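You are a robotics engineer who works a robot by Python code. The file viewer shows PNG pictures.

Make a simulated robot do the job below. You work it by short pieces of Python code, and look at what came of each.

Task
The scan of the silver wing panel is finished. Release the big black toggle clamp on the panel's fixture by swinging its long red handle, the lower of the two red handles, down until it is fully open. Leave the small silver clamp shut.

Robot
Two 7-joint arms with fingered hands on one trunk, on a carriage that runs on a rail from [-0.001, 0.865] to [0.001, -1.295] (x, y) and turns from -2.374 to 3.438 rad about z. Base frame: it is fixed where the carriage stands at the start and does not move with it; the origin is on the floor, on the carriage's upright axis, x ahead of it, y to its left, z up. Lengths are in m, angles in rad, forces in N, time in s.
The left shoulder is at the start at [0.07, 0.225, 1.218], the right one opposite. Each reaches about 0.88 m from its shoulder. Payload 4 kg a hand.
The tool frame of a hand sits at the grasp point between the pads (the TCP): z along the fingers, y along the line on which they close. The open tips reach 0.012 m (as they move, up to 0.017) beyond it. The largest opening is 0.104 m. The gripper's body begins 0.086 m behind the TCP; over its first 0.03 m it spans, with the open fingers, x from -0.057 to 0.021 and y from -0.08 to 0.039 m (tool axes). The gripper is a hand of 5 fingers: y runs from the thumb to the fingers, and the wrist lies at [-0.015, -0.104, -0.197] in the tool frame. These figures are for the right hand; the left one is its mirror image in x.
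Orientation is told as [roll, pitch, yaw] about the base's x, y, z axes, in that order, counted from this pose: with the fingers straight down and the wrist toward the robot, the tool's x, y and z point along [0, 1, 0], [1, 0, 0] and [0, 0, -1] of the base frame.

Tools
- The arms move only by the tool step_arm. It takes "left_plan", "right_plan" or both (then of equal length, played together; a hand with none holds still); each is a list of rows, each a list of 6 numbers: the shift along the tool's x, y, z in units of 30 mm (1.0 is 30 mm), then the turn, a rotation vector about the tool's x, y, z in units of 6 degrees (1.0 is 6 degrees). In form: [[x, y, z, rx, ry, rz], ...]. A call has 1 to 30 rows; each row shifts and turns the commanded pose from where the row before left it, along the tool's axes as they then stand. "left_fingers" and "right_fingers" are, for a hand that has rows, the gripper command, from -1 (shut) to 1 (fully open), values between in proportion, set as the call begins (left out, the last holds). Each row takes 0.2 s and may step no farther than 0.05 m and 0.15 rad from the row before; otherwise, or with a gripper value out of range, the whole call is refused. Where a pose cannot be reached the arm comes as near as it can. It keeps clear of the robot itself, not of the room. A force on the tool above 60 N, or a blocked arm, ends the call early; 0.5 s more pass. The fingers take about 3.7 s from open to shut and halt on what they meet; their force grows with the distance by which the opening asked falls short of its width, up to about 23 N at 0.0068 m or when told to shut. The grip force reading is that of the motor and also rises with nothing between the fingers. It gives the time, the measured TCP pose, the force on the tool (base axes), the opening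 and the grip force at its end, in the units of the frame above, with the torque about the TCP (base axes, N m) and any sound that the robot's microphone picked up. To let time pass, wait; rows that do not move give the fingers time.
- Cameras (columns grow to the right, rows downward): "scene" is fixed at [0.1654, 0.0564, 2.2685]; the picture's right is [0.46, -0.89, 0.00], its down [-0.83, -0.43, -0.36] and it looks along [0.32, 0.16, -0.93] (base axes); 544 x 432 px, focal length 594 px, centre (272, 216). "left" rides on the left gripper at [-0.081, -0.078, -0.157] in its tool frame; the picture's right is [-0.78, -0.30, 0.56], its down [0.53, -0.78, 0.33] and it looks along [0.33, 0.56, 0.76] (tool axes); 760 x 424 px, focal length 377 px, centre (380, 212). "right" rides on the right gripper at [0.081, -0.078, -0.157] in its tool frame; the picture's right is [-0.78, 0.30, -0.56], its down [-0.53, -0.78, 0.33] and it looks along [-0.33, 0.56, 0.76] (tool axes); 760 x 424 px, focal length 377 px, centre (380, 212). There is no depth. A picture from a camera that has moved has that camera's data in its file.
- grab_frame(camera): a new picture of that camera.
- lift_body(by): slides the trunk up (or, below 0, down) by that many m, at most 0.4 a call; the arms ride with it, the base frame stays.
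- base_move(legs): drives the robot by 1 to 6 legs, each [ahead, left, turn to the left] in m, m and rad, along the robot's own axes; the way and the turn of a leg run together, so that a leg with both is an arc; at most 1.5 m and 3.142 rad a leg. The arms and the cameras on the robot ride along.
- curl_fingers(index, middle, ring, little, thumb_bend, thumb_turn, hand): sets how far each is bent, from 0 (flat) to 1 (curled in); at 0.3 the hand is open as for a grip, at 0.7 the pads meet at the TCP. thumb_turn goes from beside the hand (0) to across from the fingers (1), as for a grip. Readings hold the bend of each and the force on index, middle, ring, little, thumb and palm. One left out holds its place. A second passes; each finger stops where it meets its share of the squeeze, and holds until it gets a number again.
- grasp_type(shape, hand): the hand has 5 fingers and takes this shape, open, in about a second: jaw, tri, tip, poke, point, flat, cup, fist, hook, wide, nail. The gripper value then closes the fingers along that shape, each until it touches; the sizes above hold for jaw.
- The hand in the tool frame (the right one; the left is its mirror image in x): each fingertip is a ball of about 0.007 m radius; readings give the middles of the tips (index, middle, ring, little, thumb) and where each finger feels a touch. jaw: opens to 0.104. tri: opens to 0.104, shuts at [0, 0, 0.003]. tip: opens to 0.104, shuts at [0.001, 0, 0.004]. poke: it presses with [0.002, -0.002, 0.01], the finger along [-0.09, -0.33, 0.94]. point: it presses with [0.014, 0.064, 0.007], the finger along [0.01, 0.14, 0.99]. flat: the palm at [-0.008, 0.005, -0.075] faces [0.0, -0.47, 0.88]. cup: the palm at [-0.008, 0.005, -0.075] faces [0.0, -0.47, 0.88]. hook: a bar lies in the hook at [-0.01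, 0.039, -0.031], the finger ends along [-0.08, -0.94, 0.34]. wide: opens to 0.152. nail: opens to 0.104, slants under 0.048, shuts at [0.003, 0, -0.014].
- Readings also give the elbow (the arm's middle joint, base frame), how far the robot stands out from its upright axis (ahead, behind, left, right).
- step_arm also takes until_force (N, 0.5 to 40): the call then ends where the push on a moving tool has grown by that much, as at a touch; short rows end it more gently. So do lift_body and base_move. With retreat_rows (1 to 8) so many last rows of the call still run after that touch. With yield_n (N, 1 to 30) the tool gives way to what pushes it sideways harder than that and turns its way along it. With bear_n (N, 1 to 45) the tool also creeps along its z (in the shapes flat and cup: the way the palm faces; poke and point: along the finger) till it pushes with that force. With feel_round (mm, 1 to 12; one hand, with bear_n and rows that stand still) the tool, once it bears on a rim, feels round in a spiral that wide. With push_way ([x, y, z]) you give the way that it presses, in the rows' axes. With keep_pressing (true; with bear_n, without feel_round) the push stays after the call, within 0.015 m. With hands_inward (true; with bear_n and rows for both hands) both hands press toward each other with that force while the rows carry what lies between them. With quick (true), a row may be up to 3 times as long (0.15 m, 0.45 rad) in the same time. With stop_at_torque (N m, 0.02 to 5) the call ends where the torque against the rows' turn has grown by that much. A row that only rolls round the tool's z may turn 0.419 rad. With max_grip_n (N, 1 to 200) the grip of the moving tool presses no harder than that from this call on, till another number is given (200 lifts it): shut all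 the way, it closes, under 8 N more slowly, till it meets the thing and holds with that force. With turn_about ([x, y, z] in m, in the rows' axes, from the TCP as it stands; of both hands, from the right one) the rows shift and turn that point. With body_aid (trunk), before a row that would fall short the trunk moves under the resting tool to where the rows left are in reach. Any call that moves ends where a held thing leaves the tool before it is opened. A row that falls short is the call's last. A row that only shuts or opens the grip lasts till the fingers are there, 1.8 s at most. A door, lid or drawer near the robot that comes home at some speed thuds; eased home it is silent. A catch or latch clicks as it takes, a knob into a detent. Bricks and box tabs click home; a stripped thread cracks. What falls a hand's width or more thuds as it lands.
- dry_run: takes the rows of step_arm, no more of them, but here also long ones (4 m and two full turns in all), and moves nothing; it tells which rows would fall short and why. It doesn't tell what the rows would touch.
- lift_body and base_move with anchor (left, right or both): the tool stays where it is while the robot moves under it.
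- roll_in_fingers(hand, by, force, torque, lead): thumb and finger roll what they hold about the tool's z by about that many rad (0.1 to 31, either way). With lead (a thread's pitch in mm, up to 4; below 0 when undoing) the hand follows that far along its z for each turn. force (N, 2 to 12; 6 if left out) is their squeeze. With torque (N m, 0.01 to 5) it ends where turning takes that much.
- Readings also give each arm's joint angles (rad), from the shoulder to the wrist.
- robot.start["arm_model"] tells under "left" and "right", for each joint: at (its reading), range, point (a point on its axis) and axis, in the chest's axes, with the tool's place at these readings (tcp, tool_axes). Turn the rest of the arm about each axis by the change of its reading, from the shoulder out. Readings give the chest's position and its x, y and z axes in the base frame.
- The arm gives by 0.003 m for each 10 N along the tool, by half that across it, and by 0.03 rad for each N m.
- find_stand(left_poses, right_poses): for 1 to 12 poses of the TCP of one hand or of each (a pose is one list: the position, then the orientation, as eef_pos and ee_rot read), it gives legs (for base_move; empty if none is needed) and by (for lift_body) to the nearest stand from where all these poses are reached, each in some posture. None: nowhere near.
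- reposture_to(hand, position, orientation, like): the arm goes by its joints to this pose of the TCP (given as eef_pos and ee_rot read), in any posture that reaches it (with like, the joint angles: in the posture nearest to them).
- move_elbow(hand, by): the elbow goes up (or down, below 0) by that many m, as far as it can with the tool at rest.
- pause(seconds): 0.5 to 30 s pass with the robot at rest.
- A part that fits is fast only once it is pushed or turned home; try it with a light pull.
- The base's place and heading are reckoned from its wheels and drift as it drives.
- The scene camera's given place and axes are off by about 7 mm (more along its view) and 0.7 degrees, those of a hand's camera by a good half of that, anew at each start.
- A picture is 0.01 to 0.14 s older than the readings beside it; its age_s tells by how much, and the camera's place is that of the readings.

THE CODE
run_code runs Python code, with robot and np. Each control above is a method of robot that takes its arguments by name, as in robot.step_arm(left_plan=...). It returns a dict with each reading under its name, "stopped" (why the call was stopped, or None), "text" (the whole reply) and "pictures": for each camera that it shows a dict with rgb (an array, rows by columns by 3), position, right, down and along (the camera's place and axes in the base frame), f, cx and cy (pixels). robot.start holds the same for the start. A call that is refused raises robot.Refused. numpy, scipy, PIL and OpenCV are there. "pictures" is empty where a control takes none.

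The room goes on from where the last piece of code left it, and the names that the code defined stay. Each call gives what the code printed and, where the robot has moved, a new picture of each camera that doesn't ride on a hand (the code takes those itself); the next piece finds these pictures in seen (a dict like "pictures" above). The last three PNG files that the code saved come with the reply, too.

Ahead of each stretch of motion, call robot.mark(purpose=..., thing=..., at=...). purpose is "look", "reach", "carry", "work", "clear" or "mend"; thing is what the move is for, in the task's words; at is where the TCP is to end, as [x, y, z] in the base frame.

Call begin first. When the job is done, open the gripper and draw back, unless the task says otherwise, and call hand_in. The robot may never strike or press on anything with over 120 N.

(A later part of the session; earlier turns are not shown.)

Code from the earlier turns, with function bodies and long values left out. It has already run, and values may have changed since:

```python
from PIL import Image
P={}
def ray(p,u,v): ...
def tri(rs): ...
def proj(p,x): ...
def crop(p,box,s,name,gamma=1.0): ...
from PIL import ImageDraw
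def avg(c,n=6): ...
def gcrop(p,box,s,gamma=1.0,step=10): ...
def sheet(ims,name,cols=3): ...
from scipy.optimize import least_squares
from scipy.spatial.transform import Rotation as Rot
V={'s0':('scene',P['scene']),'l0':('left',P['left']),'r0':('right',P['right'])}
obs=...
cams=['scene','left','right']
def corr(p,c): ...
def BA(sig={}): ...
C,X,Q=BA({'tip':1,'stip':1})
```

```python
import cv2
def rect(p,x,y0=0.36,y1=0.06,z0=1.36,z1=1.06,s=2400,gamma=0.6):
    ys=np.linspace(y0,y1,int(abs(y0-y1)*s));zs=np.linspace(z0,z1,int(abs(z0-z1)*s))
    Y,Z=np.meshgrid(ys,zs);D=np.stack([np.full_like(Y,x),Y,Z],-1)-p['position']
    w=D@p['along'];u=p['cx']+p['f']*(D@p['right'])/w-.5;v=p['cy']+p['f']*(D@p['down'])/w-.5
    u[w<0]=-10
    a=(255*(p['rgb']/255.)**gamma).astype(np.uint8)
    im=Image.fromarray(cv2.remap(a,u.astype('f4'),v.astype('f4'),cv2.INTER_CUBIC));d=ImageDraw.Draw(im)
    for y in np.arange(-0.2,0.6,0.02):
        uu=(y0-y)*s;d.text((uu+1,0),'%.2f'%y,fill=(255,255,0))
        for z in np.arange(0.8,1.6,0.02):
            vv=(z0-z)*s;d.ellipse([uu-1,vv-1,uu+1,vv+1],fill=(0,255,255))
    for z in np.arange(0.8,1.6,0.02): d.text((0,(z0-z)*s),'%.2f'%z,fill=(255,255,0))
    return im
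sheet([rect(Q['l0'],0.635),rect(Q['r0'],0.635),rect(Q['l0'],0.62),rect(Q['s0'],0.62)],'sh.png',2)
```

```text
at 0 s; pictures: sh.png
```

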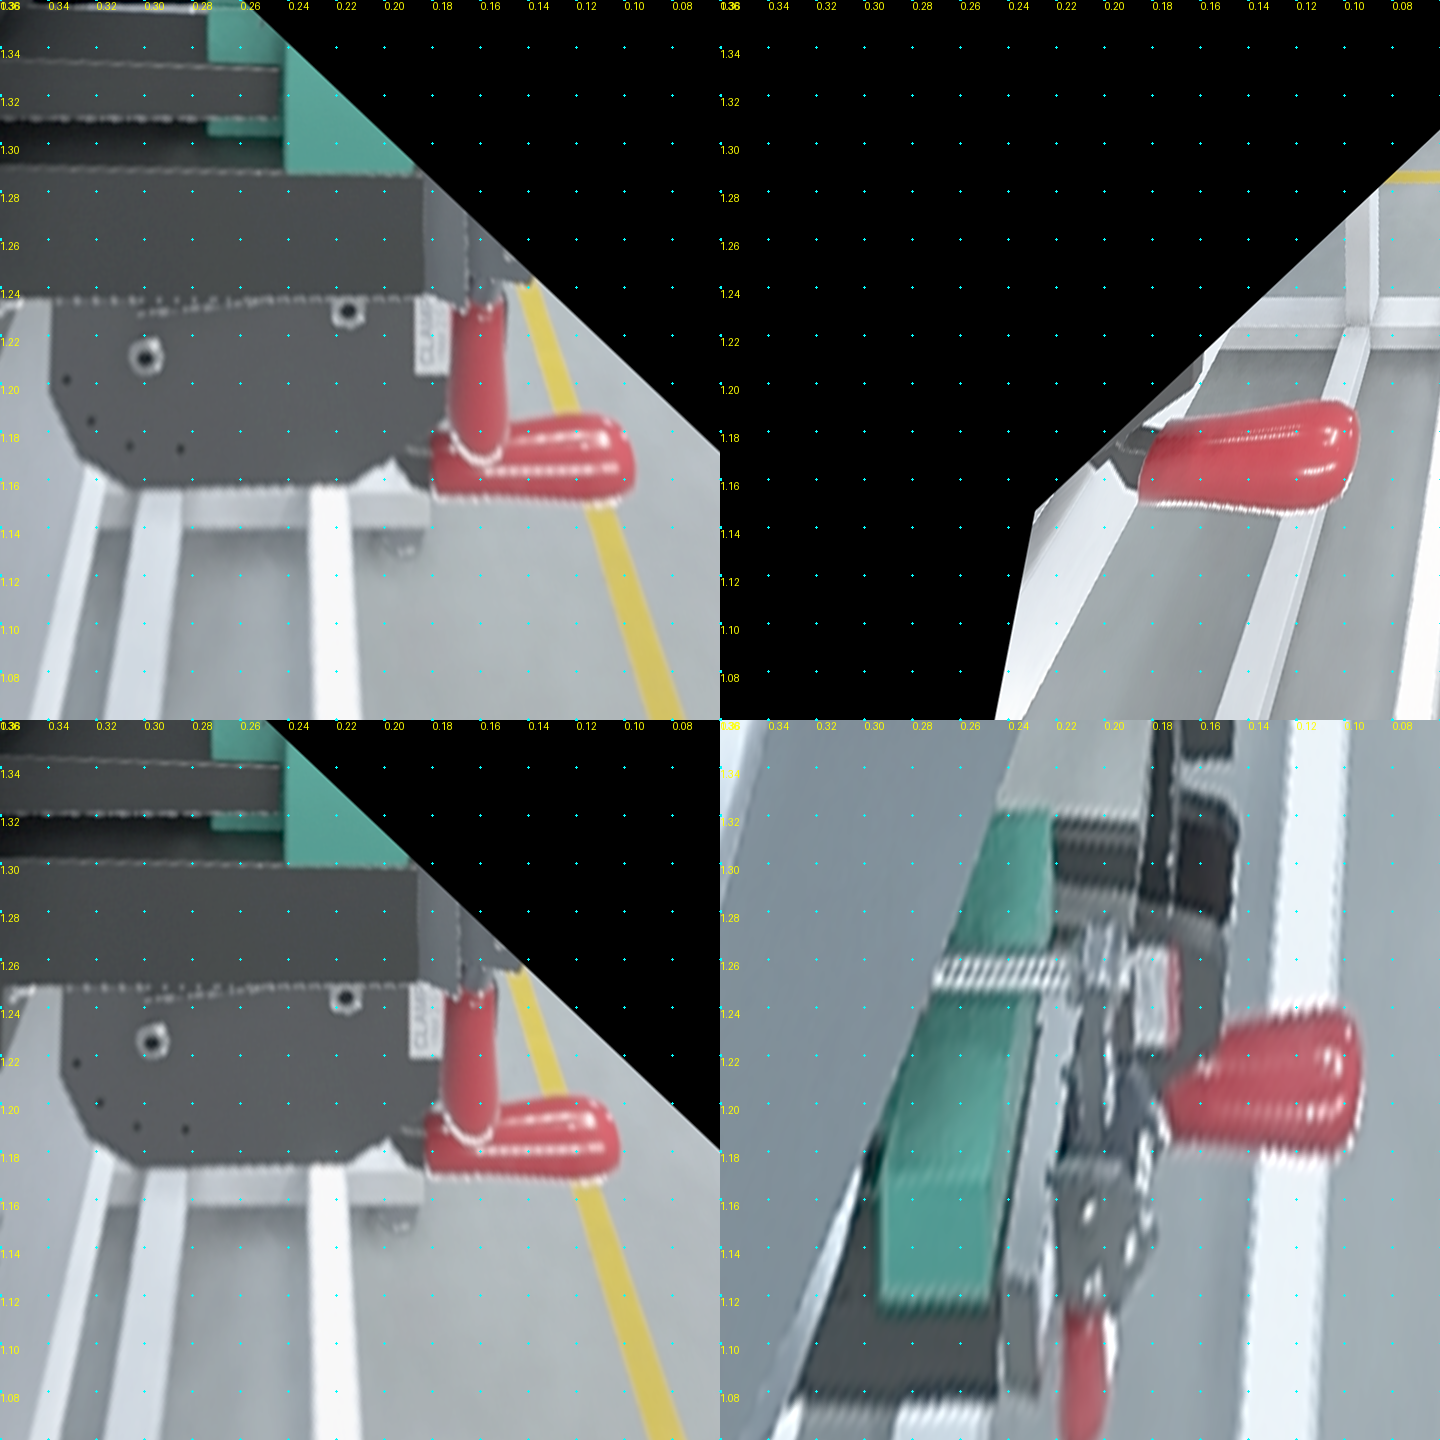

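```python
print('b1',tri([ray(Q['s0'],203.6,225),ray(Q['l0'],461,282)]))
print('b2',tri([ray(Q['s0'],195.6,238.6),ray(Q['l0'],472,304)]))
print('gusset',tri([ray(Q['s0'],255.6,210),ray(Q['l0'],488,231.4)]),tri([ray(Q['s0'],240,195),ray(Q['l0'],461,233)]))
R0=np.array([[0,1,0],[1,0,0],[0,0,-1.]]).T
def RR(rpy): return Rot.from_euler('xyz',rpy).as_matrix()@R0
def pose(r,h='right'): return np.array(r[h+'_eef_pos']),RR(r[h+'_ee_rot'])
def rows(p,R,poses):
    out=[]
    for q,S in poses:
        out.append([float(a) for a in np.r_[R.T@(q-p)/0.03,Rot.from_matrix(R.T@S).as_rotvec()/np.radians(6)]]);p,R=q,S
    return out
def line(p,R,q,S,n):
    w=Rot.from_matrix(R.T@S).as_rotvec()
    return [(p+(q-p)*t,R@Rot.from_rotvec(w*t).as_matrix()) for t in np.linspace(0,1,n+1)[1:]]
def Rx(d): return Rot.from_euler('x',d,degrees=True).as_matrix()
def arc(p,R,c,deg,n,k=1):
    return [(c+Rx(a)@(p-c),Rx(a*k)@R) for a in np.linspace(0,deg,n+1)[1:]]
p0,Rs=pose(robot.start)
for pit in(-50,-65,-80):
  Rg=RR([0,np.radians(pit),0]);g=np.array([0.637,0.122,1.168]);pre=g-0.08*Rg[:,2]
  for c in([0.637,0.216,1.244],[0.637,0.297,1.226]):
    L=line(p0,Rs,pre,Rg,8)+line(pre,Rg,g,Rg,2)+arc(g,Rg,np.array(c),110,11)
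    print(pit,c,robot.dry_run(right_plan=rows(p0,Rs,L))['text'])
```

```text
b1 (array([0.4851, 0.3812, 1.0361]), [0.0003, 0.0003])
b2 (array([0.4491, 0.38  , 1.039 ]), [0.0006, 0.0006])
gusset (array([0.6641, 0.354 , 0.7472]), [0.0006, 0.0006]) (array([0.6554, 0.3934, 0.8284]), [0.0, 0.0])
-50 [0.637, 0.216, 1.244] right hand would fall short: row 19, 20, 21 (row 19: the arm would meet the robot's body; short by 0.016 m and 0.14 rad; no clear posture reaches the last pose from here; it does with the tool turned by [0.0, -0.175, 0.489] rad about the base axes; with body_aid the robot looks for a place from which the rows are in reach)
right fingertips at the last pose, as now bent (base frame): [[0.678, 0.277, 1.173], [0.679, 0.283, 1.157], [0.676, 0.286, 1.14], [0.66, 0.281, 1.123], [0.602, 0.363, 1.198]]
-50 [0.637, 0.297, 1.226] right hand would fall short: row 17, 18, 19, 20, 21 (row 17: the arm would meet the robot's body; short by 0.024 m and 0.14 rad; no clear posture reaches the last pose from here; with body_aid the robot looks for a place from which the rows are in reach)
right fingertips at the last pose, as now bent (base frame): [[0.678, 0.369, 1.073], [0.679, 0.375, 1.057], [0.676, 0.378, 1.04], [0.66, 0.373, 1.022], [0.602, 0.455, 1.098]]
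-65 [0.637, 0.216, 1.244] right hand would fall short: row 16, 17, 18, 19, 20, 21 (row 16: the arm would meet the robot's body; short by 0.005 m and 0.052 rad; no clear posture reaches the last pose from here; it does with the tool turned by [0.0, -0.175, 0.489] rad about the base axes; with body_aid the robot looks for a place from which the rows are in reach)
right fingertips at the last pose, as now bent (base frame): [[0.665, 0.269, 1.171], [0.666, 0.274, 1.154], [0.663, 0.278, 1.138], [0.645, 0.277, 1.122], [0.615, 0.37, 1.201]]
-65 [0.637, 0.297, 1.226] right hand would fall short: row 15, 16, 17, 18, 19, 20, 21 (row 15: the arm would meet the robot's body; short by 0.008 m and 0.052 rad; no clear posture reaches the last pose from here; with body_aid the robot looks for a place from which the rows are in reach)
right fingertips at the last pose, as now bent (base frame): [[0.665, 0.36, 1.07], [0.667, 0.366, 1.054], [0.663, 0.37, 1.038], [0.645, 0.369, 1.021], [0.615, 0.462, 1.101]]
-80 [0.637, 0.216, 1.244] right hand would fall short: row 14, 15, 16, 17, 18, 19, 20, 21 (row 14: the arm would meet the robot's body; short by 0.006 m and 0.052 rad; no clear posture reaches the last pose from here; with body_aid the robot looks for a place from which the rows are in reach)
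right fingertips at the last pose, as now bent (base frame): [[0.65, 0.264, 1.169], [0.652, 0.269, 1.152], [0.648, 0.274, 1.136], [0.629, 0.278, 1.122], [0.629, 0.374, 1.203]]
-80 [0.637, 0.297, 1.226] right hand would fall short: row 14, 15, 16, 17, 18, 19, 20, 21 (row 14: the arm would meet the robot's body; short by 0.022 m and 0.122 rad; no clear posture reaches the last pose from here; with body_aid the robot looks for a place from which the rows are in reach)
right fingertips at the last pose, as now bent (base frame): [[0.651, 0.356, 1.068], [0.652, 0.361, 1.052], [0.648, 0.366, 1.036], [0.629, 0.37, 1.021], [0.629, 0.466, 1.102]]
at 0 s; pictures: scene
```

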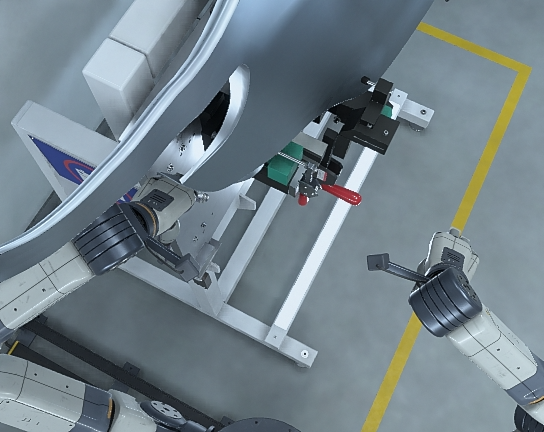

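```python
def RG(r,pit=0): return Rx(r)@RR([0,np.radians(pit),0])
for r_,pit in((20,0),(35,0),(50,0),(35,-15)):
  Rg=RG(r_,pit);g=np.array([0.637,0.125,1.168]);pre=g-0.08*Rg[:,2]
  for c in([0.637,0.216,1.244],[0.637,0.297,1.226]):
   for k in(1,0.7):
    L=line(p0,Rs,pre,Rg,8)+line(pre,Rg,g,Rg,2)+arc(g,Rg,np.array(c),110,11,k)
    print(r_,pit,c,k,robot.dry_run(right_plan=rows(p0,Rs,L))['text'].split('\n')[0][:170])
```

```text
20 0 [0.637, 0.216, 1.244] 1 right hand would fall short: row 20 (row 20: the arm would meet the robot's body; short by 0.004 m and 0.035 rad; the last pose is in reach with the trunk moved by -0.3 m
20 0 [0.637, 0.216, 1.244] 0.7 every row is in reach
20 0 [0.637, 0.297, 1.226] 1 right hand would fall short: row 19, 20, 21 (row 19: the arm would meet the robot's body; short by 0.03 m and 0.175 rad; no clear posture reaches the last pose from here;
20 0 [0.637, 0.297, 1.226] 0.7 right hand would fall short: row 20, 21 (row 20: the arm would meet the robot's body; short by 0.025 m and 0.105 rad; no clear posture reaches the last pose from here; wi
35 0 [0.637, 0.216, 1.244] 1 right hand would fall short: row 20, 21 (row 20: the arm would meet the robot's body; short by 0.018 m and 0.14 rad; no clear posture reaches the last pose from here; wit
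35 0 [0.637, 0.216, 1.244] 0.7 right hand would fall short: row 21 (row 21: the arm would meet the robot's body; short by 0.014 m and 0.07 rad; another posture of the arm reaches the last pose; with bo
35 0 [0.637, 0.297, 1.226] 1 right hand would fall short: row 18, 19, 20, 21 (row 18: the arm would meet the robot's body; short by 0.014 m and 0.07 rad; no clear posture reaches the last pose from h
35 0 [0.637, 0.297, 1.226] 0.7 right hand would fall short: row 19, 20, 21 (row 19: the arm would meet the robot's body; short by 0.022 m and 0.087 rad; no clear posture reaches the last pose from here
50 0 [0.637, 0.216, 1.244] 1 right hand would fall short: row 19, 20, 21 (row 19: the arm would meet the robot's body; short by 0.013 m and 0.122 rad; no clear posture reaches the last pose from here
50 0 [0.637, 0.216, 1.244] 0.7 right hand would fall short: row 20 (row 20: the arm would meet the robot's body; short by 0.006 m and 0.035 rad; another posture of the arm reaches the last pose; with b
50 0 [0.637, 0.297, 1.226] 1 right hand would fall short: row 17, 18, 19, 20, 21 (row 17: the arm would meet the robot's body; short by 0.004 m and 0.017 rad; no clear posture reaches the last pose f
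50 0 [0.637, 0.297, 1.226] 0.7 right hand would fall short: row 19, 20, 21 (row 19: the arm would meet the robot's body; short by 0.033 m and 0.122 rad; no clear posture reaches the last pose from here
35 -15 [0.637, 0.216, 1.244] 1 right hand would fall short: row 18, 19, 20, 21 (row 18: the arm would meet the robot's body; short by 0.014 m and 0.122 rad; no clear posture reaches the last pose from 
35 -15 [0.637, 0.216, 1.244] 0.7 right hand would fall short: row 21 (row 21: the arm would meet the robot's body; short by 0.022 m and 0.122 rad; another posture of the arm reaches the last pose; with b
35 -15 [0.637, 0.297, 1.226] 1 right hand would fall short: row 17, 18, 19, 20, 21 (row 17: the arm would meet the robot's body; short by 0.026 m and 0.14 rad; no clear posture reaches the last pose fr
35 -15 [0.637, 0.297, 1.226] 0.7 right hand would fall short: row 19, 20, 21 (row 19: the arm would meet the robot's body; short by 0.033 m and 0.122 rad; no clear posture reaches the last pose from here
at 0 s; pictures: scene
```

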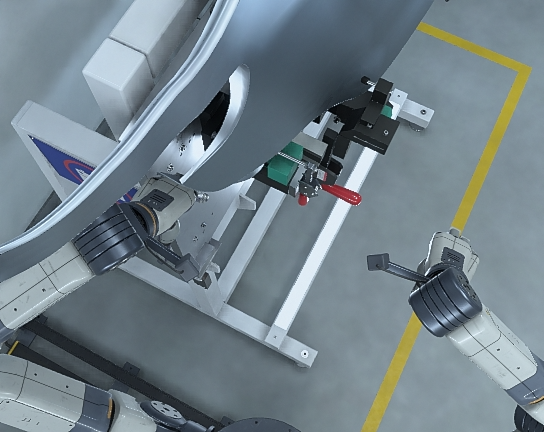

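```python
def atz(p,u,v,z):
    o,d=ray(p,u,v);return o+d*(z-o[2])/d[2]
def atx(p,u,v,x):
    o,d=ray(p,u,v);return o+d*(x-o[0])/d[0]
print('small clamp outer',tri([ray(Q['s0'],318,195.3),ray(Q['l0'],521.5,5)]))
print('label corner',tri([ray(Q['s0'],316.5,177),ray(Q['l0'],492.4,58.4)]))
for n,uv in dict(near_low=(384.5,154.5),near_top=(388.5,145),far_top=(399.5,121.5),pad=(364,80),armtop=(393,83)).items():
    for z in(1.2,1.3,1.4,1.5):
        x=atz(Q['s0'],*uv,z);print(n,x,proj(Q['l0'],x).round(),proj(Q['r0'],x).round())
for n,uv,x in (('armtop',(339,133),0.645),('blk',(343.5,159),0.627),('blk2',(350,140),0.645),('plate',(336.5,177),0.62),('plate2',(342.5,167),0.65)):
    print(n,atx(Q['s0'],*uv,x))
for uv in[(367,255),(388,253),(389,267),(368,270)]:print('cam',atz(Q['s0'],*uv,1.47))
```

```text
small clamp outer (array([0.5537, 0.1611, 1.312 ]), [0.0018, 0.0018])
label corner (array([0.6249, 0.189 , 1.2148]), [0.0005, 0.0005])
near_low [0.7386 0.0924 1.2   ] [522. -37.] [256.  11.]
near_low [0.6848 0.089  1.3   ] [ 526. -106.] [269. -64.]
near_low [0.631  0.0856 1.4   ] [ 532. -234.] [ 301. -263.]
near_low [0.5771 0.0822 1.5   ] [ 549. -559.] [  650. -2375.]
near_top [0.7618 0.0938 1.2   ] [512. -44.] [267.  -2.]
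near_top [0.7058 0.0903 1.3   ] [ 513. -112.] [282. -78.]
near_top [0.6498 0.0867 1.4   ] [ 517. -236.] [ 320. -270.]
near_top [0.5937 0.0832 1.5   ] [ 524. -541.] [  623. -1789.]
far_top [0.8213 0.0953 1.2   ] [489. -61.] [293. -30.]
far_top [0.7597 0.0916 1.3   ] [ 487. -126.] [ 313. -105.]
far_top [0.6981 0.0879 1.4   ] [ 483. -242.] [ 361. -280.]
far_top [0.6365 0.0843 1.5   ] [ 475. -507.] [  600. -1158.]
pad [0.8777 0.2001 1.2   ] [412. -21.] [ 227. -132.]
pad [0.8108 0.1866 1.3   ] [400. -72.] [ 230. -235.]
pad [0.7439 0.1731 1.4   ] [ 378. -158.] [ 236. -478.]
pad [0.677  0.1596 1.5   ] [ 334. -337.] [  270. -1744.]
armtop [0.8992 0.1433 1.2   ] [438. -55.] [285. -94.]
armtop [0.8303 0.1351 1.3   ] [ 428. -112.] [ 302. -177.]
armtop [0.7614 0.1269 1.4   ] [ 413. -208.] [ 339. -363.]
armtop [0.6925 0.1188 1.5   ] [ 381. -408.] [  489. -1108.]
armtop [0.645  0.1707 1.3764]
blk [0.627  0.1479 1.3309]
blk2 [0.645  0.1494 1.37  ]
plate [0.62   0.1503 1.2656]
plate2 [0.65   0.1503 1.2521]
cam [0.4389 0.0424 1.47  ]
cam [0.4551 0.0175 1.47  ]
cam [0.4372 0.0082 1.47  ]
cam [0.4198 0.0323 1.47  ]
at 0 s; pictures: none, as the robot has not moved
```

```python
Rc=Rs.T@np.stack([P['right'][k] for k in('right','down','along')],1);tc=Rs.T@(P['right']['position']-p0)
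def camat(p,R):
    q=dict(P['right']);q['position']=p+R@tc;q['right'],q['down'],q['along']=(R@Rc).T;return q
pts=dict(br13=[0.685,0.089,1.3],br135=[0.658,0.087,1.35],tip=X['tip'],pA=[0.625,0.216,1.24],pB=[0.625,0.297,1.222],arm=[0.635,0.17,1.376],stip=X['stip'])
for w,r_,pit in(([0.57,0.02,1.23],40,-30),([0.57,0.02,1.22],50,-30),([0.57,0.02,1.22],50,-20),([0.56,0.02,1.22],45,-40)):
    q=camat(np.array(w),RG(r_,pit));print(w,r_,pit,q['position'],{k:proj(q,v).round().tolist() for k,v in pts.items()})
```

```text
[0.57, 0.02, 1.23] 40 -30 [0.424  0.0195 1.3565] {'br13': [270.0, 91.0], 'br135': [246.0, 7.0], 'tip': [262.0, 289.0], 'pA': [55.0, 219.0], 'pB': [-61.0, 246.0], 'arm': [37.0, -52.0], 'stip': [-69.0, 233.0]}
[0.57, 0.02, 1.22] 50 -30 [ 0.424  -0.0025  1.3445] {'br13': [251.0, 96.0], 'br135': [208.0, 16.0], 'tip': [277.0, 293.0], 'pA': [71.0, 251.0], 'pB': [-21.0, 291.0], 'arm': [3.0, -4.0], 'stip': [-61.0, 274.0]}
[0.57, 0.02, 1.22] 50 -20 [ 0.4431 -0.0207  1.3598] {'br13': [266.0, 72.0], 'br135': [216.0, -9.0], 'tip': [291.0, 268.0], 'pA': [100.0, 220.0], 'pB': [25.0, 249.0], 'arm': [12.0, -26.0], 'stip': [-28.0, 257.0]}
[0.56, 0.02, 1.22] 45 -40 [0.3994 0.0274 1.327 ] {'br13': [246.0, 107.0], 'br135': [219.0, 26.0], 'tip': [257.0, 303.0], 'pA': [39.0, 250.0], 'pB': [-88.0, 298.0], 'arm': [21.0, -16.0], 'stip': [-78.0, 239.0]}
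at 0 s; pictures: none, as the robot has not moved
```

```python
w=np.array([0.58,0.025,1.235]);Rw=RG(45,-25)
pl=rows(p0,Rs,line(p0,Rs,w,Rw,8))
print(robot.dry_run(right_plan=pl)['text'])
robot.mark(purpose='reach',thing='long red handle of the big black toggle clamp',at=w.tolist())
r=robot.step_arm(right_plan=pl,right_fingers=0.3)
print(r['text'])
P1=avg('right',3);V['r1']=('right',P1);Q['r1']=corr(P1,C['right'])
gcrop(P1,(0,0,760,424),2,0.7,50).save('r.png')
```

```text
every row is in reach
right fingertips at the last pose, as now bent (base frame): [[0.634, 0.013, 1.255], [0.636, 0.002, 1.243], [0.634, -0.013, 1.234], [0.624, -0.035, 1.234], [0.528, 0.044, 1.217]]
time: 2.1
left_eef_pos: [0.3744, 0.3198, 1.3867]
left_ee_rot: [-0.001, 0.0, 0.0]
left_contact_force: [-0.2, 0.9, -0.2]
left_wrist_torque: [-0.01, -0.01, -0.01]
left_opening: 0.1034
left_grasp_force: 0.1
left_shape: jaw
left_bend: [0.3, 0.3, 0.3, 0.3, 0.3, 0.97]
left_finger forces: [0.1, 0.0, 0.0, 0.0, 0.0, 0.0]
left_fingertips: [[-0.0061, 0.0578, 0.0029], [0.0114, 0.0589, 0.0044], [0.0272, 0.0601, 0.0004], [0.0426, 0.0573, -0.0189], [0.0, -0.059, 0.0027]]
left_joint angles: [0.229, 2.21, 0.585, 1.841, 2.149, -1.491, 0.564]
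left_elbow: [0.0379, 0.4905, 1.4279]
right_eef_pos: [0.5813, 0.0252, 1.2344]
right_ee_rot: [0.836, -0.305, -0.322]
right_contact_force: [-0.4, 0.3, -0.5]
right_wrist_torque: [0.01, 0.01, 0.01]
right_opening: 0.0682
right_grasp_force: 0.0
right_shape: jaw
right_bend: [0.44, 0.44, 0.44, 0.46, 0.44, 0.99]
right_finger forces: [0.0, 0.0, 0.0, 0.1, 0.1, 0.0]
right_fingertips: [[0.0055, 0.0406, 0.0039], [-0.0116, 0.0412, 0.0042], [-0.0265, 0.0406, -0.0002], [-0.0422, 0.0388, -0.0131], [-0.0002, -0.0416, 0.0035]]
right_joint angles: [1.431, 0.492, -1.08, 2.053, 0.559, -1.391, 1.878]
right_elbow: [0.3761, -0.3705, 1.1839]
right joints allow a turn about the tool's z of: [1.396, -6.283]
trunk travel left (down, up): [-0.713, 0.227]
robot x, y, heading: [-0.0009, 0.0023, 0.001]
stands out: [0.635, 0.228, 1.085, 1.515]
chest position: [0.0001, 0.0005, 1.2167]
chest axes: [[1.0, 0.0, -0.0002], [0.0, 1.0, 0.0], [0.0002, 0.0, 1.0]]
at 2 s; pictures: scene, r.png
```

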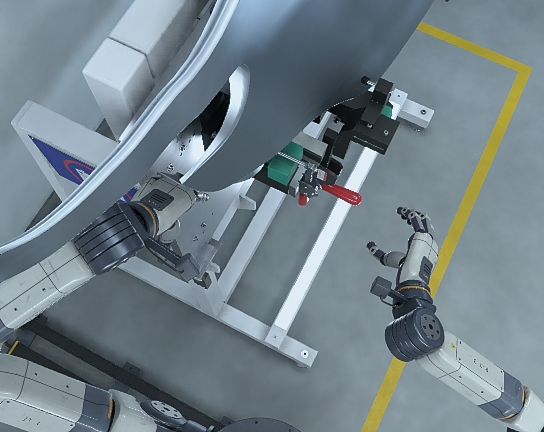

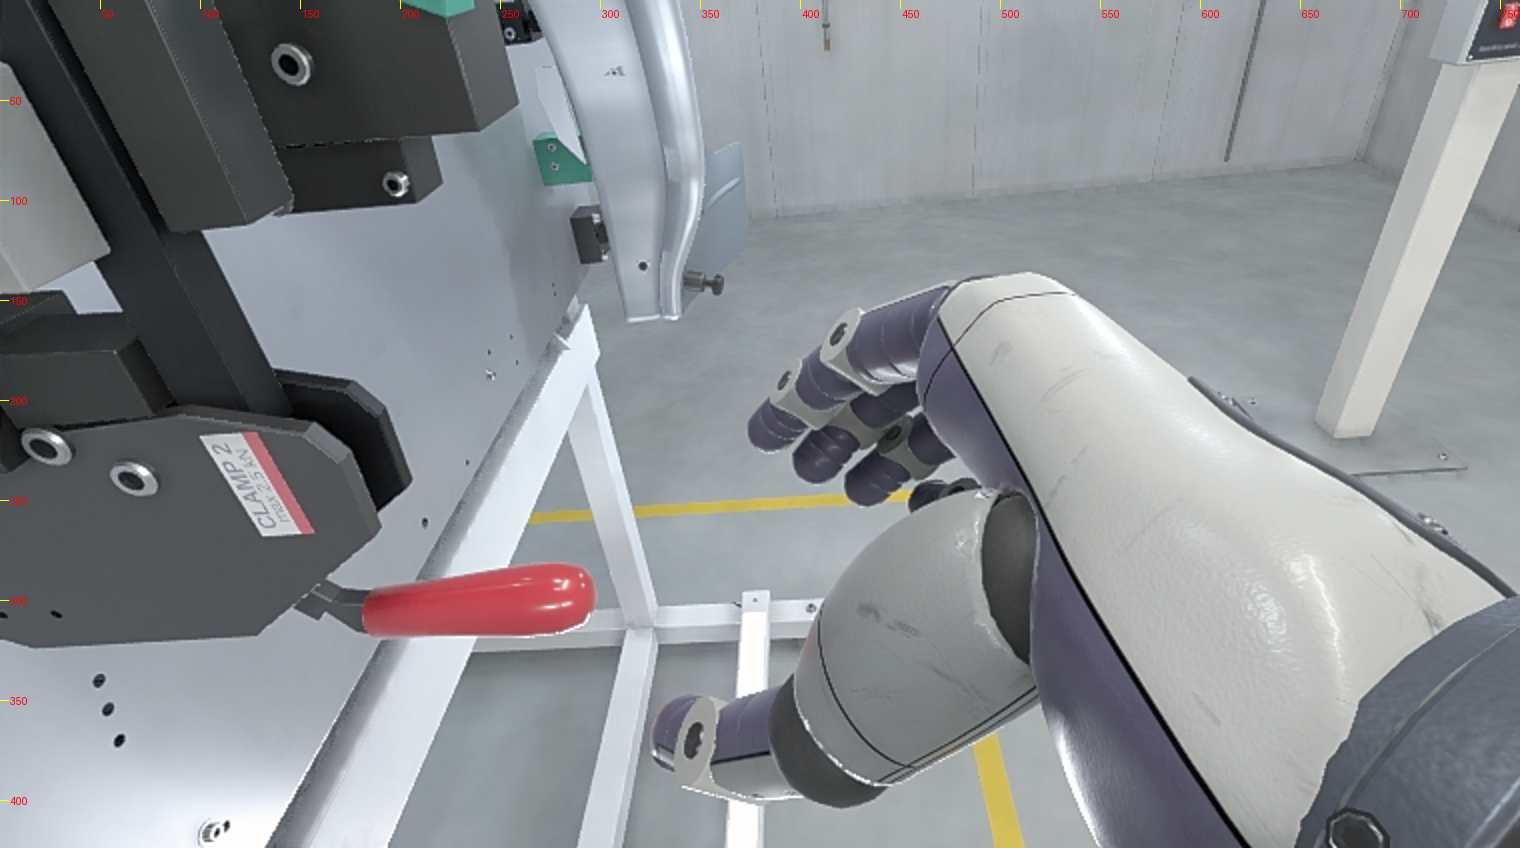

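```python
obs['tip']['r1']=(281,299)
obs['hole2']['r1']=(377.5,300);obs['bolt2']['r1']=(405.3,303.8)
obs['bA']={'l0':(463,59.8),'r1':(66.5,239.5)}
obs['lab']={'l0':(492.4,58.4),'r1':(131.5,268.5),'s0':(316.5,177)}
obs['h4']={'l0':(434.2,124.6),'r1':(28,307.3)}
obs['brk']={'s0':(384.5,154.5),'r1':(239.5,65.5)}
obs['blk']={'s0':(343.5,159),'r1':(122.5,113)}
obs['root']={'l0':(509.5,73),'r0':(69,27),'r1':(185,307)}
C,X,Q=BA({'tip':1,'stip':1,'root':2,'brk':2,'blk':2,'lab':1})
sheet([rect(Q['r1'],0.636,z0=1.40,z1=1.10),rect(Q['r1'],0.624,z0=1.40,z1=1.10)],'sh.png',2)
```

```text
cost 12.305522107102693 {'scene': array([-0.0017,  0.0021,  0.0044, -0.0089,  0.0073, -0.0027]), 'left': array([-0.0003, -0.0007, -0.0062,  0.0016,  0.0022,  0.0013]), 'right': array([ 0.001 , -0.0007,  0.0008, -0.0008, -0.0022,  0.0038])}
bolt1 [0.4673 0.0639 0.1215] {'s0': [-0.0, -0.1], 'l0': [0.0, 0.0], 'r0': [0.0, -0.0]}
hole1 [0.4668 0.1828 0.1529] {'s0': [-0.0, -0.1], 'l0': [0.1, 0.1], 'r0': [-0.0, -0.1]}
c1 [0.4964 0.0252 0.1173] {'s0': [0.2, -0.0], 'l0': [-0.2, -0.0], 'r0': [-0.1, 0.2]}
c2 [0.438  0.025  0.1171] {'s0': [0.1, -0.2], 'l0': [0.3, 0.3], 'r0': [-0.1, -0.4]}
w1 [0.5054 0.2049 0.154 ] {'s0': [0.2, 0.5], 'l0': [-0.4, -0.3], 'r0': [-0.1, 0.1]}
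w2 [0.5062 0.1598 0.1494] {'s0': [-0.4, -0.3], 'l0': [0.2, 0.0], 'r0': [0.1, 0.0]}
bolt2 [1.5733 0.0624 0.1192] {'s0': [-0.1, -0.0], 'r0': [0.1, 0.1], 'r1': [-0.0, -0.1]}
hole2 [1.5766 0.1814 0.1466] {'s0': [-0.2, 0.0], 'r0': [0.4, -0.1], 'r1': [-0.1, 0.2]}
c3 [1.6009 0.0237 0.1129] {'s0': [-0.1, -0.0], 'r0': [0.1, 0.1]}
c4 [1.5535 0.0237 0.0428] {'s0': [0.1, -0.1], 'r0': [-0.3, 0.3], 'l0': [-0.2, -0.3]}
y1 [ 2.0887 -0.2865 -0.    ] {'s0': [0.1, 0.1], 'r0': [-0.1, -0.2]}
y2 [ 2.0393 -0.2363  0.    ] {'s0': [0.1, 0.0], 'r0': [-0.1, -0.0]}
tip [0.6358 0.1041 1.1702] {'s0': [0.9, 0.9], 'l0': [0.3, 0.8], 'r0': [-0.1, -0.5], 'r1': [0.1, -0.3]}
g1 [0.5149 0.2385 1.3817] {'s0': [-0.0, -0.0], 'l0': [0.0, -0.0]}
stip [0.5392 0.1816 1.2888] {'s0': [-0.3, -0.5], 'l0': [0.2, 0.0]}
bA [0.6192 0.2143 1.2481] {'l0': [-0.2, -0.3], 'r1': [-0.0, 0.2]}
lab [0.6216 0.1877 1.22  ] {'l0': [-0.2, 0.0], 'r1': [-0.0, 0.0], 's0': [0.4, 0.2]}
h4 [0.6213 0.2816 1.1902] {'l0': [0.1, 0.1], 'r1': [-0.0, -0.0]}
brk [0.6649 0.094  1.3278] {'s0': [-3.9, 0.0], 'r1': [1.1, -0.6]}
blk [0.6317 0.1497 1.3171] {'s0': [-0.4, 0.1], 'r1': [0.1, -0.1]}
root [0.6321 0.1766 1.1714] {'l0': [-0.0, 0.5], 'r0': [0.1, 0.5], 'r1': [-0.3, -0.6]}
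at 2 s; pictures: sh.png
```

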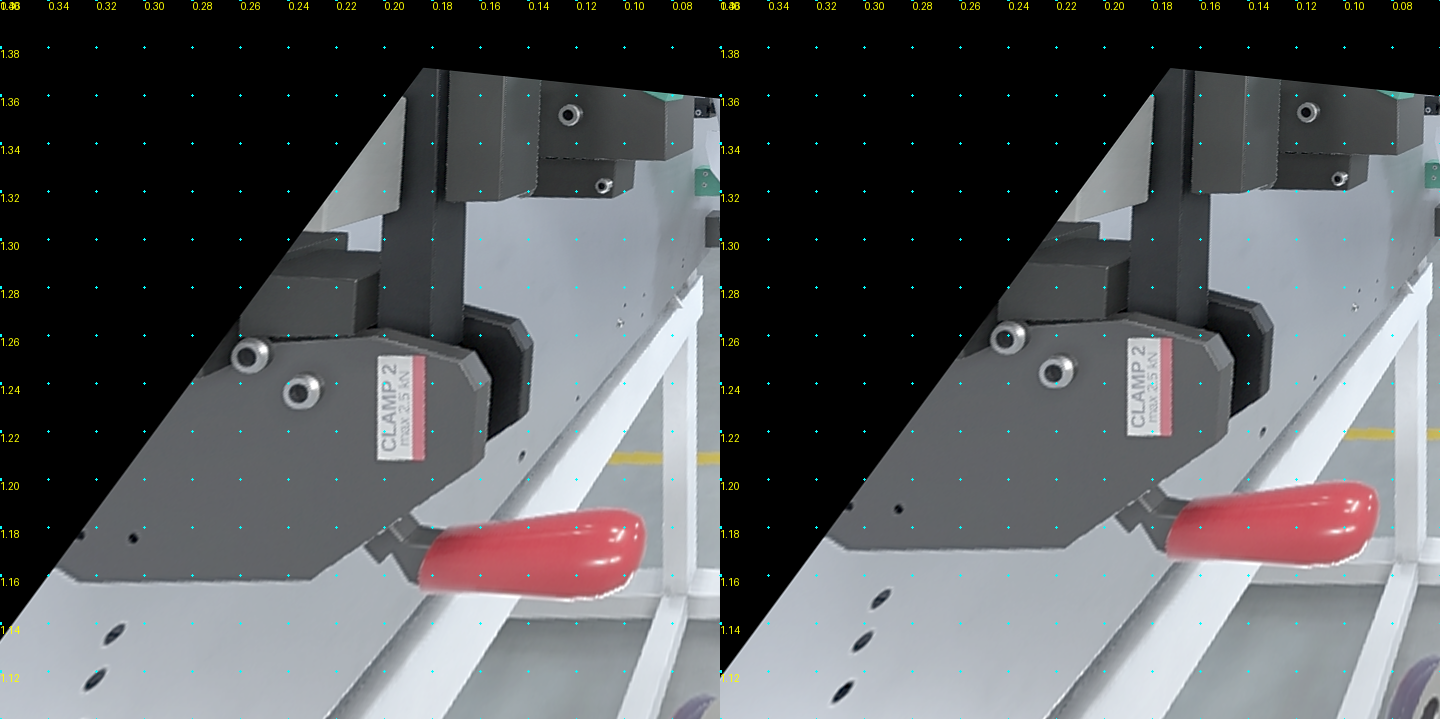

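```python
def show(r):
    for k in('stopped','time','right_eef_pos','right_ee_rot','right_contact_force','right_wrist_torque','right_opening','right_grasp_force','right_bend','right_finger forces','right_joint angles','right_elbow','left_eef_pos','left_contact_force'): print(k,r.get(k))
    known=('time','left_','right_eef','right_ee_','right_contact_force','right_wrist','right_opening','right_grasp','right_shape','right_bend','right_finger forces','right_joint','right_elbow','trunk','robot x','stands','chest')
    for l in r['text'].split('\n'):
        if not l.startswith(known): print('>',l)
Rg=RG(36,0);g=np.array([0.635,0.126,1.171])+0.002*Rg[:,2]
ctl=g-0.073*Rg[:,2]
wv=Rot.from_matrix(Rw.T@Rg).as_rotvec()
ts=np.array([.1,.22,.35,.48,.6,.72,.83,.92,.975,1])
L=[((1-t)**2*w+2*t*(1-t)*ctl+t*t*g,Rw@Rot.from_rotvec(wv*min(1,t/0.72)).as_matrix()) for t in ts]
pl=rows(w,Rw,L)
d=robot.dry_run(right_plan=pl)['text'];print(d)
for c in([0.635,0.214,1.248],[0.635,0.25,1.23]):
    print(robot.dry_run(right_plan=rows(w,Rw,L+arc(g,Rg,np.array(c),100,10,0.85)))['text'][:150])
if d.startswith('every'):
    robot.mark(purpose='reach',thing='long red handle of the big black toggle clamp',at=g.tolist())
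    r=robot.step_arm(right_plan=pl);show(r)
    P2=avg('right',3);Q['r2']=corr(P2,C['right']);print(proj(Q['r2'],X['tip']),proj(Q['r2'],X['root']))
    gcrop(P2,(0,0,760,424),2,0.7,50).save('r.png')
    gcrop(avg('left',2),(400,0,760,200),3,0.7,50).save('l.png')
```

```text
every row is in reach
right fingertips at the last pose, as now bent (base frame): [[0.676, 0.134, 1.171], [0.676, 0.12, 1.161], [0.676, 0.105, 1.154], [0.674, 0.086, 1.155], [0.593, 0.129, 1.168]]
right hand would fall short: row 20 (row 20: the arm would meet the robot's body; short by 0.015 m and 0.122 rad; another posture of the arm reaches t
right hand would fall short: row 19 (row 19: the arm would meet the robot's body; short by 0.003 m and 0.017 rad; the last pose is in reach with the t
stopped None
time 4.6
right_eef_pos [0.6363, 0.1288, 1.1716]
right_ee_rot [0.629, 0.002, -0.003]
right_contact_force [-0.7, -0.9, 0.4]
right_wrist_torque [0.0, -0.03, 0.02]
right_opening 0.0682
right_grasp_force 0.0
right_bend [0.44, 0.44, 0.44, 0.46, 0.44, 0.99]
right_finger forces [0.0, 0.0, 0.0, 0.0, 0.0, 0.0]
right_joint angles [1.489, 0.182, -1.133, 1.433, 0.991, -1.218, 1.408]
right_elbow [0.4082, -0.2693, 1.1964]
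left_eef_pos [0.3741, 0.3196, 1.3868]
left_contact_force [0.2, 0.2, 0.8]
> right_fingertips: [[0.0055, 0.0406, 0.0039], [-0.0116, 0.0412, 0.0042], [-0.0265, 0.0406, -0.0002], [-0.0422, 0.0388, -0.0131], [-0.0002, -0.0416, 0.0035]]
> right joints allow a turn about the tool's z of: [1.396, -2.094]
[422.0037 296.9414] [283.6913 264.6005]
at 5 s; pictures: scene, r.png, l.png
```

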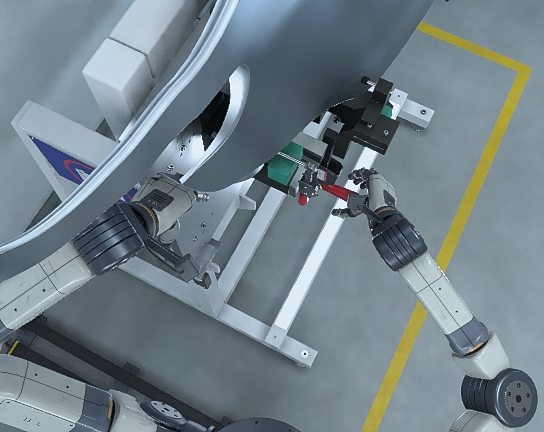

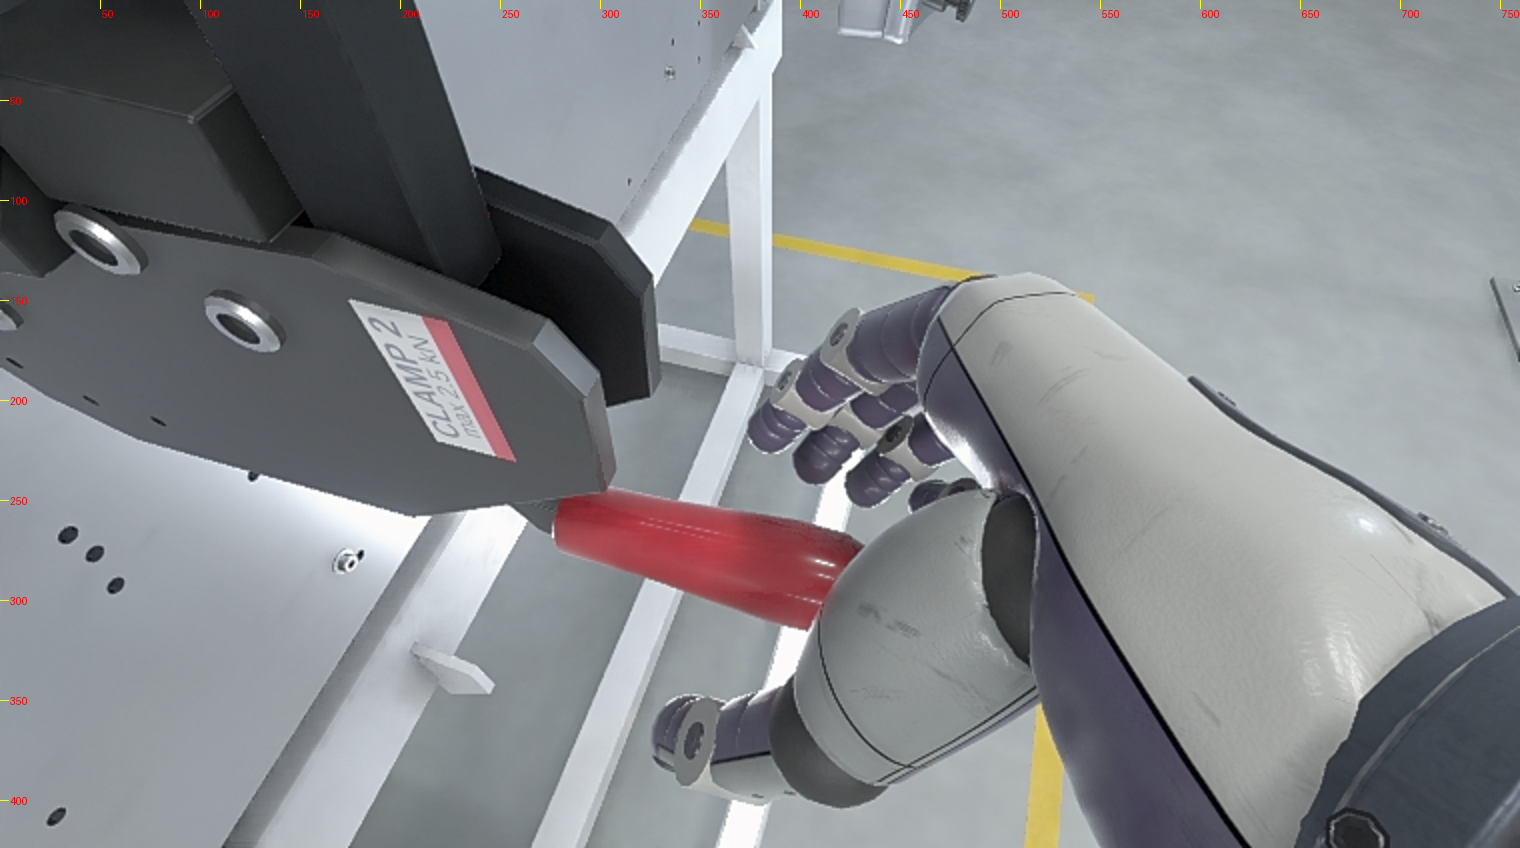

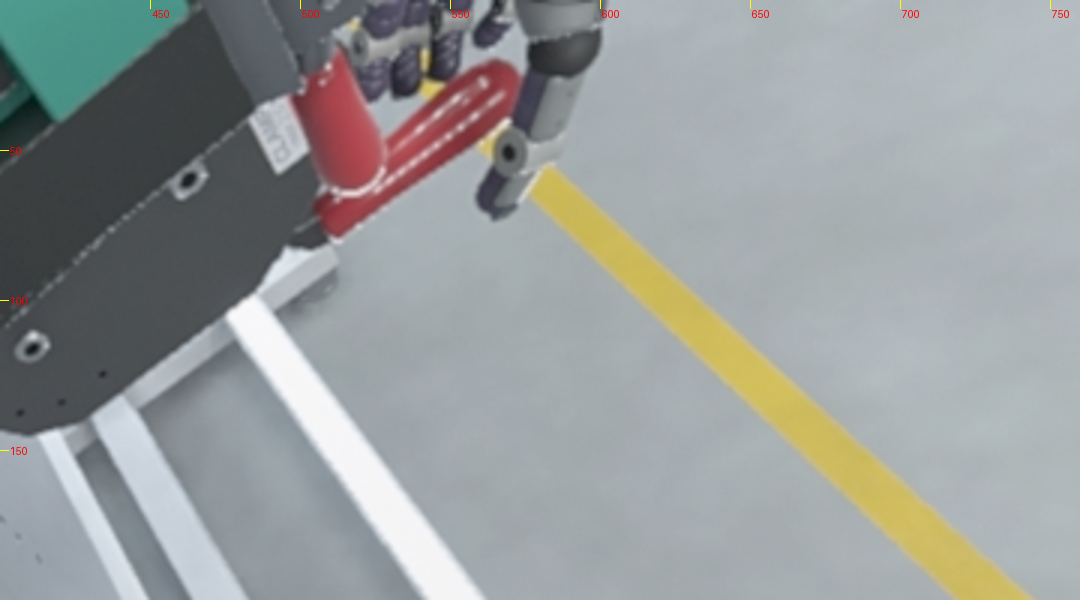

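```python
robot.mark(purpose='reach',thing='long red handle of the big black toggle clamp',at=g.tolist())
r=robot.step_arm(right_plan=[[0]*6],right_fingers=-1);show(r)
def pics(tag):
    for c in('right','left'):
        p=avg(c,3);V[c[0]+tag]=(c,p);Q[c[0]+tag]=corr(p,C[c])
    gcrop(Q['r'+tag],(0,0,760,424),2,0.7,50).save('r.png')
    gcrop(Q['l'+tag],(360,0,700,220),4,0.7,20).save('l.png')
pics('3')
```

```text
stopped None
time 7.6
right_eef_pos [0.6362, 0.1291, 1.1713]
right_ee_rot [0.631, 0.001, 0.001]
right_contact_force [0.3, 0.4, -0.1]
right_wrist_torque [0.09, -0.01, -0.01]
right_opening 0.0232
right_grasp_force 15.9
right_bend [0.61, 0.6, 0.66, 0.47, 0.62, 1.0]
right_finger forces [8.8, 4.5, 2.3, 0.0, 13.1, 0.0]
right_joint angles [1.489, 0.182, -1.133, 1.435, 0.99, -1.218, 1.408]
right_elbow [0.4092, -0.269, 1.1958]
left_eef_pos [0.3745, 0.3199, 1.3866]
left_contact_force [-0.1, -0.3, -0.1]
> right_mean force: [0.6, 0.27, -0.03]
> right_fingertips: [[0.0058, 0.0193, 0.0039], [-0.0116, 0.0203, 0.0041], [-0.0269, 0.0129, -0.0004], [-0.0424, 0.0397, -0.0121], [0.0003, -0.0146, 0.0019]]
> right_touch: [[0.0047, 0.0138, 0.0044], [-0.0112, 0.0153, 0.0028], [-0.0238, 0.0102, -0.0021], -, [-0.0011, -0.0103, 0.0035]]
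> right joints allow a turn about the tool's z of: [1.396, -2.094]
at 8 s; pictures: scene, r.png, l.png
```

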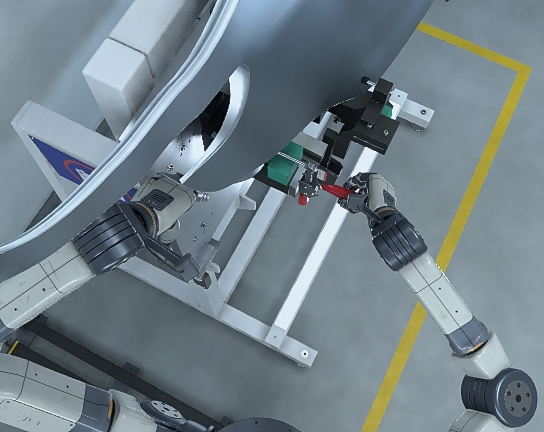

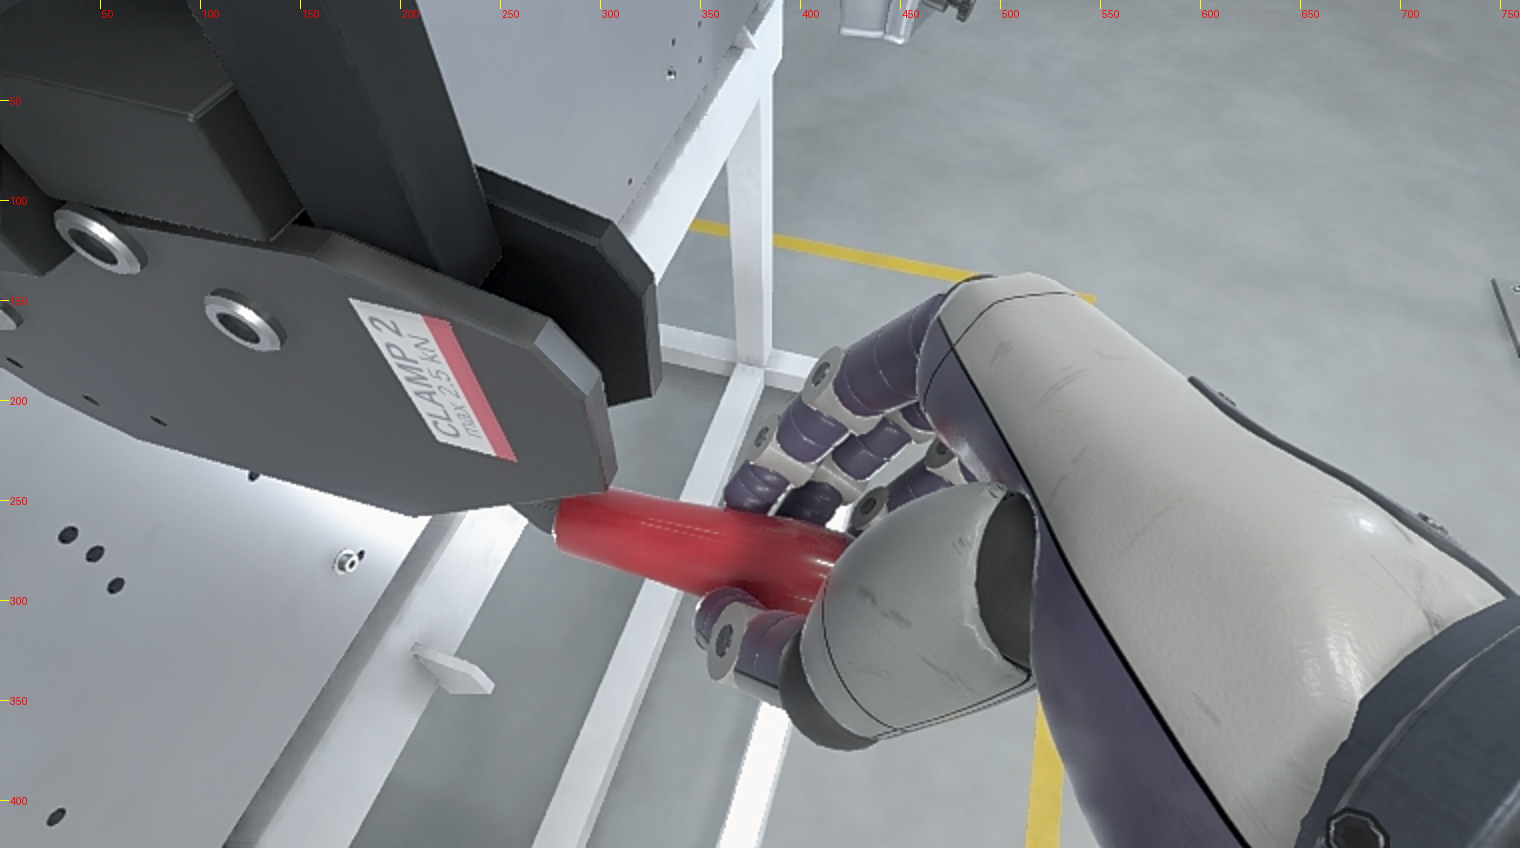

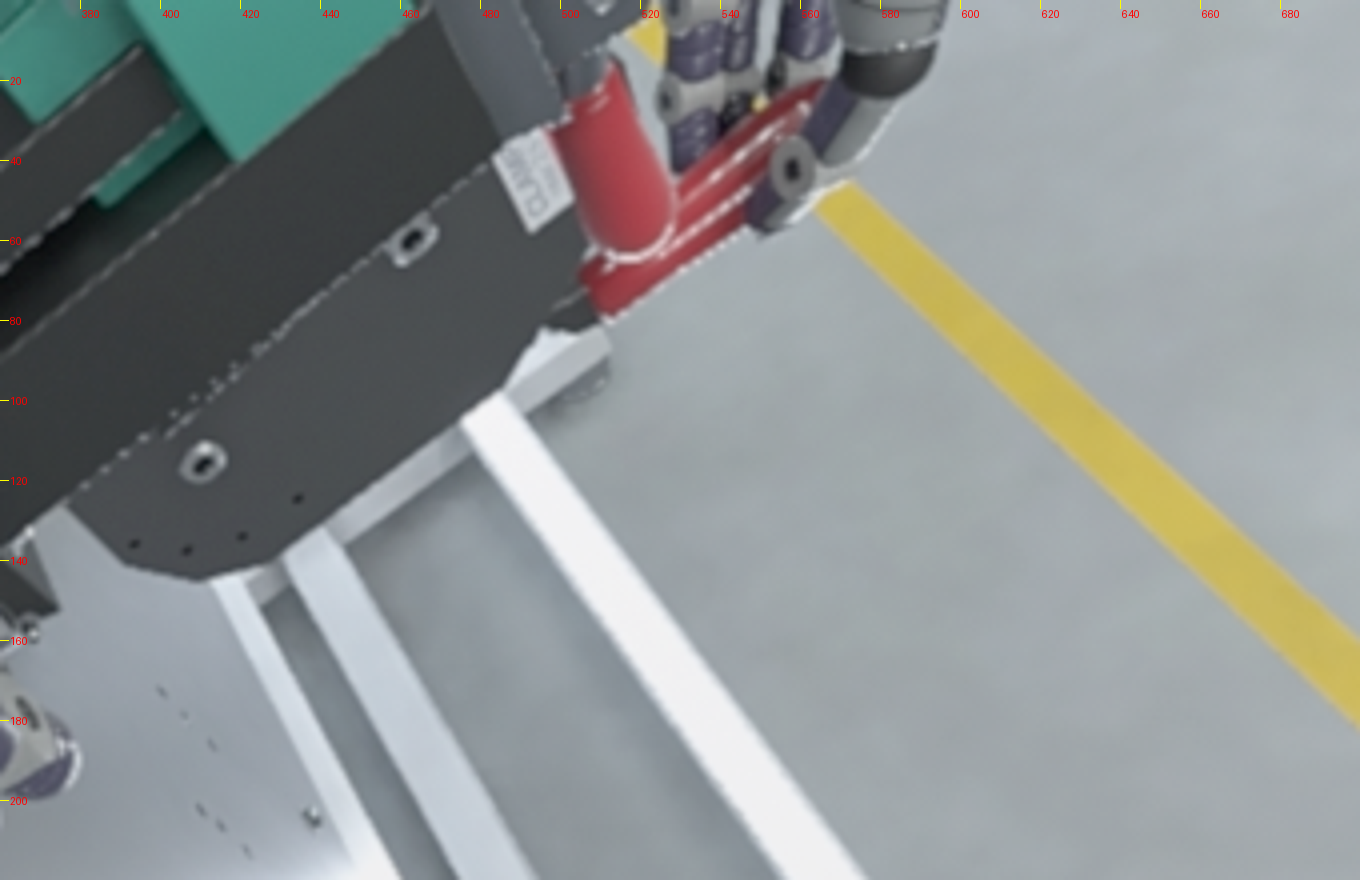

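```python
p,R=pose(r)
c=np.array([0.636,0.228,1.243])
L=arc(p,R,c,14,7)
robot.mark(purpose='work',thing='long red handle of the big black toggle clamp',at=L[-1][0].tolist())
r=robot.step_arm(right_plan=rows(p,R,L),until_force=30);show(r);print('aim',L[-1][0])
pics('4')
```

```text
stopped None
time 9.6
right_eef_pos [0.6352, 0.1486, 1.1454]
right_ee_rot [0.87, 0.006, -0.002]
right_contact_force [-4.1, -1.7, -1.8]
right_wrist_torque [0.08, -0.04, -0.12]
right_opening 0.0127
right_grasp_force 23.0
right_bend [0.7, 0.7, 0.7, 0.54, 0.77, 1.0]
right_finger forces [8.4, 0.0, 0.1, 0.0, 14.3, 0.1]
right_joint angles [1.321, 0.209, -1.087, 1.506, 0.888, -1.012, 1.524]
right_elbow [0.398, -0.2778, 1.1438]
left_eef_pos [0.376, 0.3203, 1.3855]
left_contact_force [-0.2, -0.1, -0.1]
> right_fingertips: [[0.0062, 0.0093, 0.002], [-0.0112, 0.0093, 0.0013], [-0.0274, 0.0082, -0.0009], [-0.0415, 0.031, -0.0117], [-0.0011, -0.0003, -0.0026]]
> right_touch: [[0.0076, 0.0082, -0.0038], -, -, -, [0.0009, -0.0072, -0.0209]]
> right joints allow a turn about the tool's z of: [1.745, -0.698]
aim [0.6362 0.1494 1.1495]
at 10 s; pictures: scene, r.png, l.png
```

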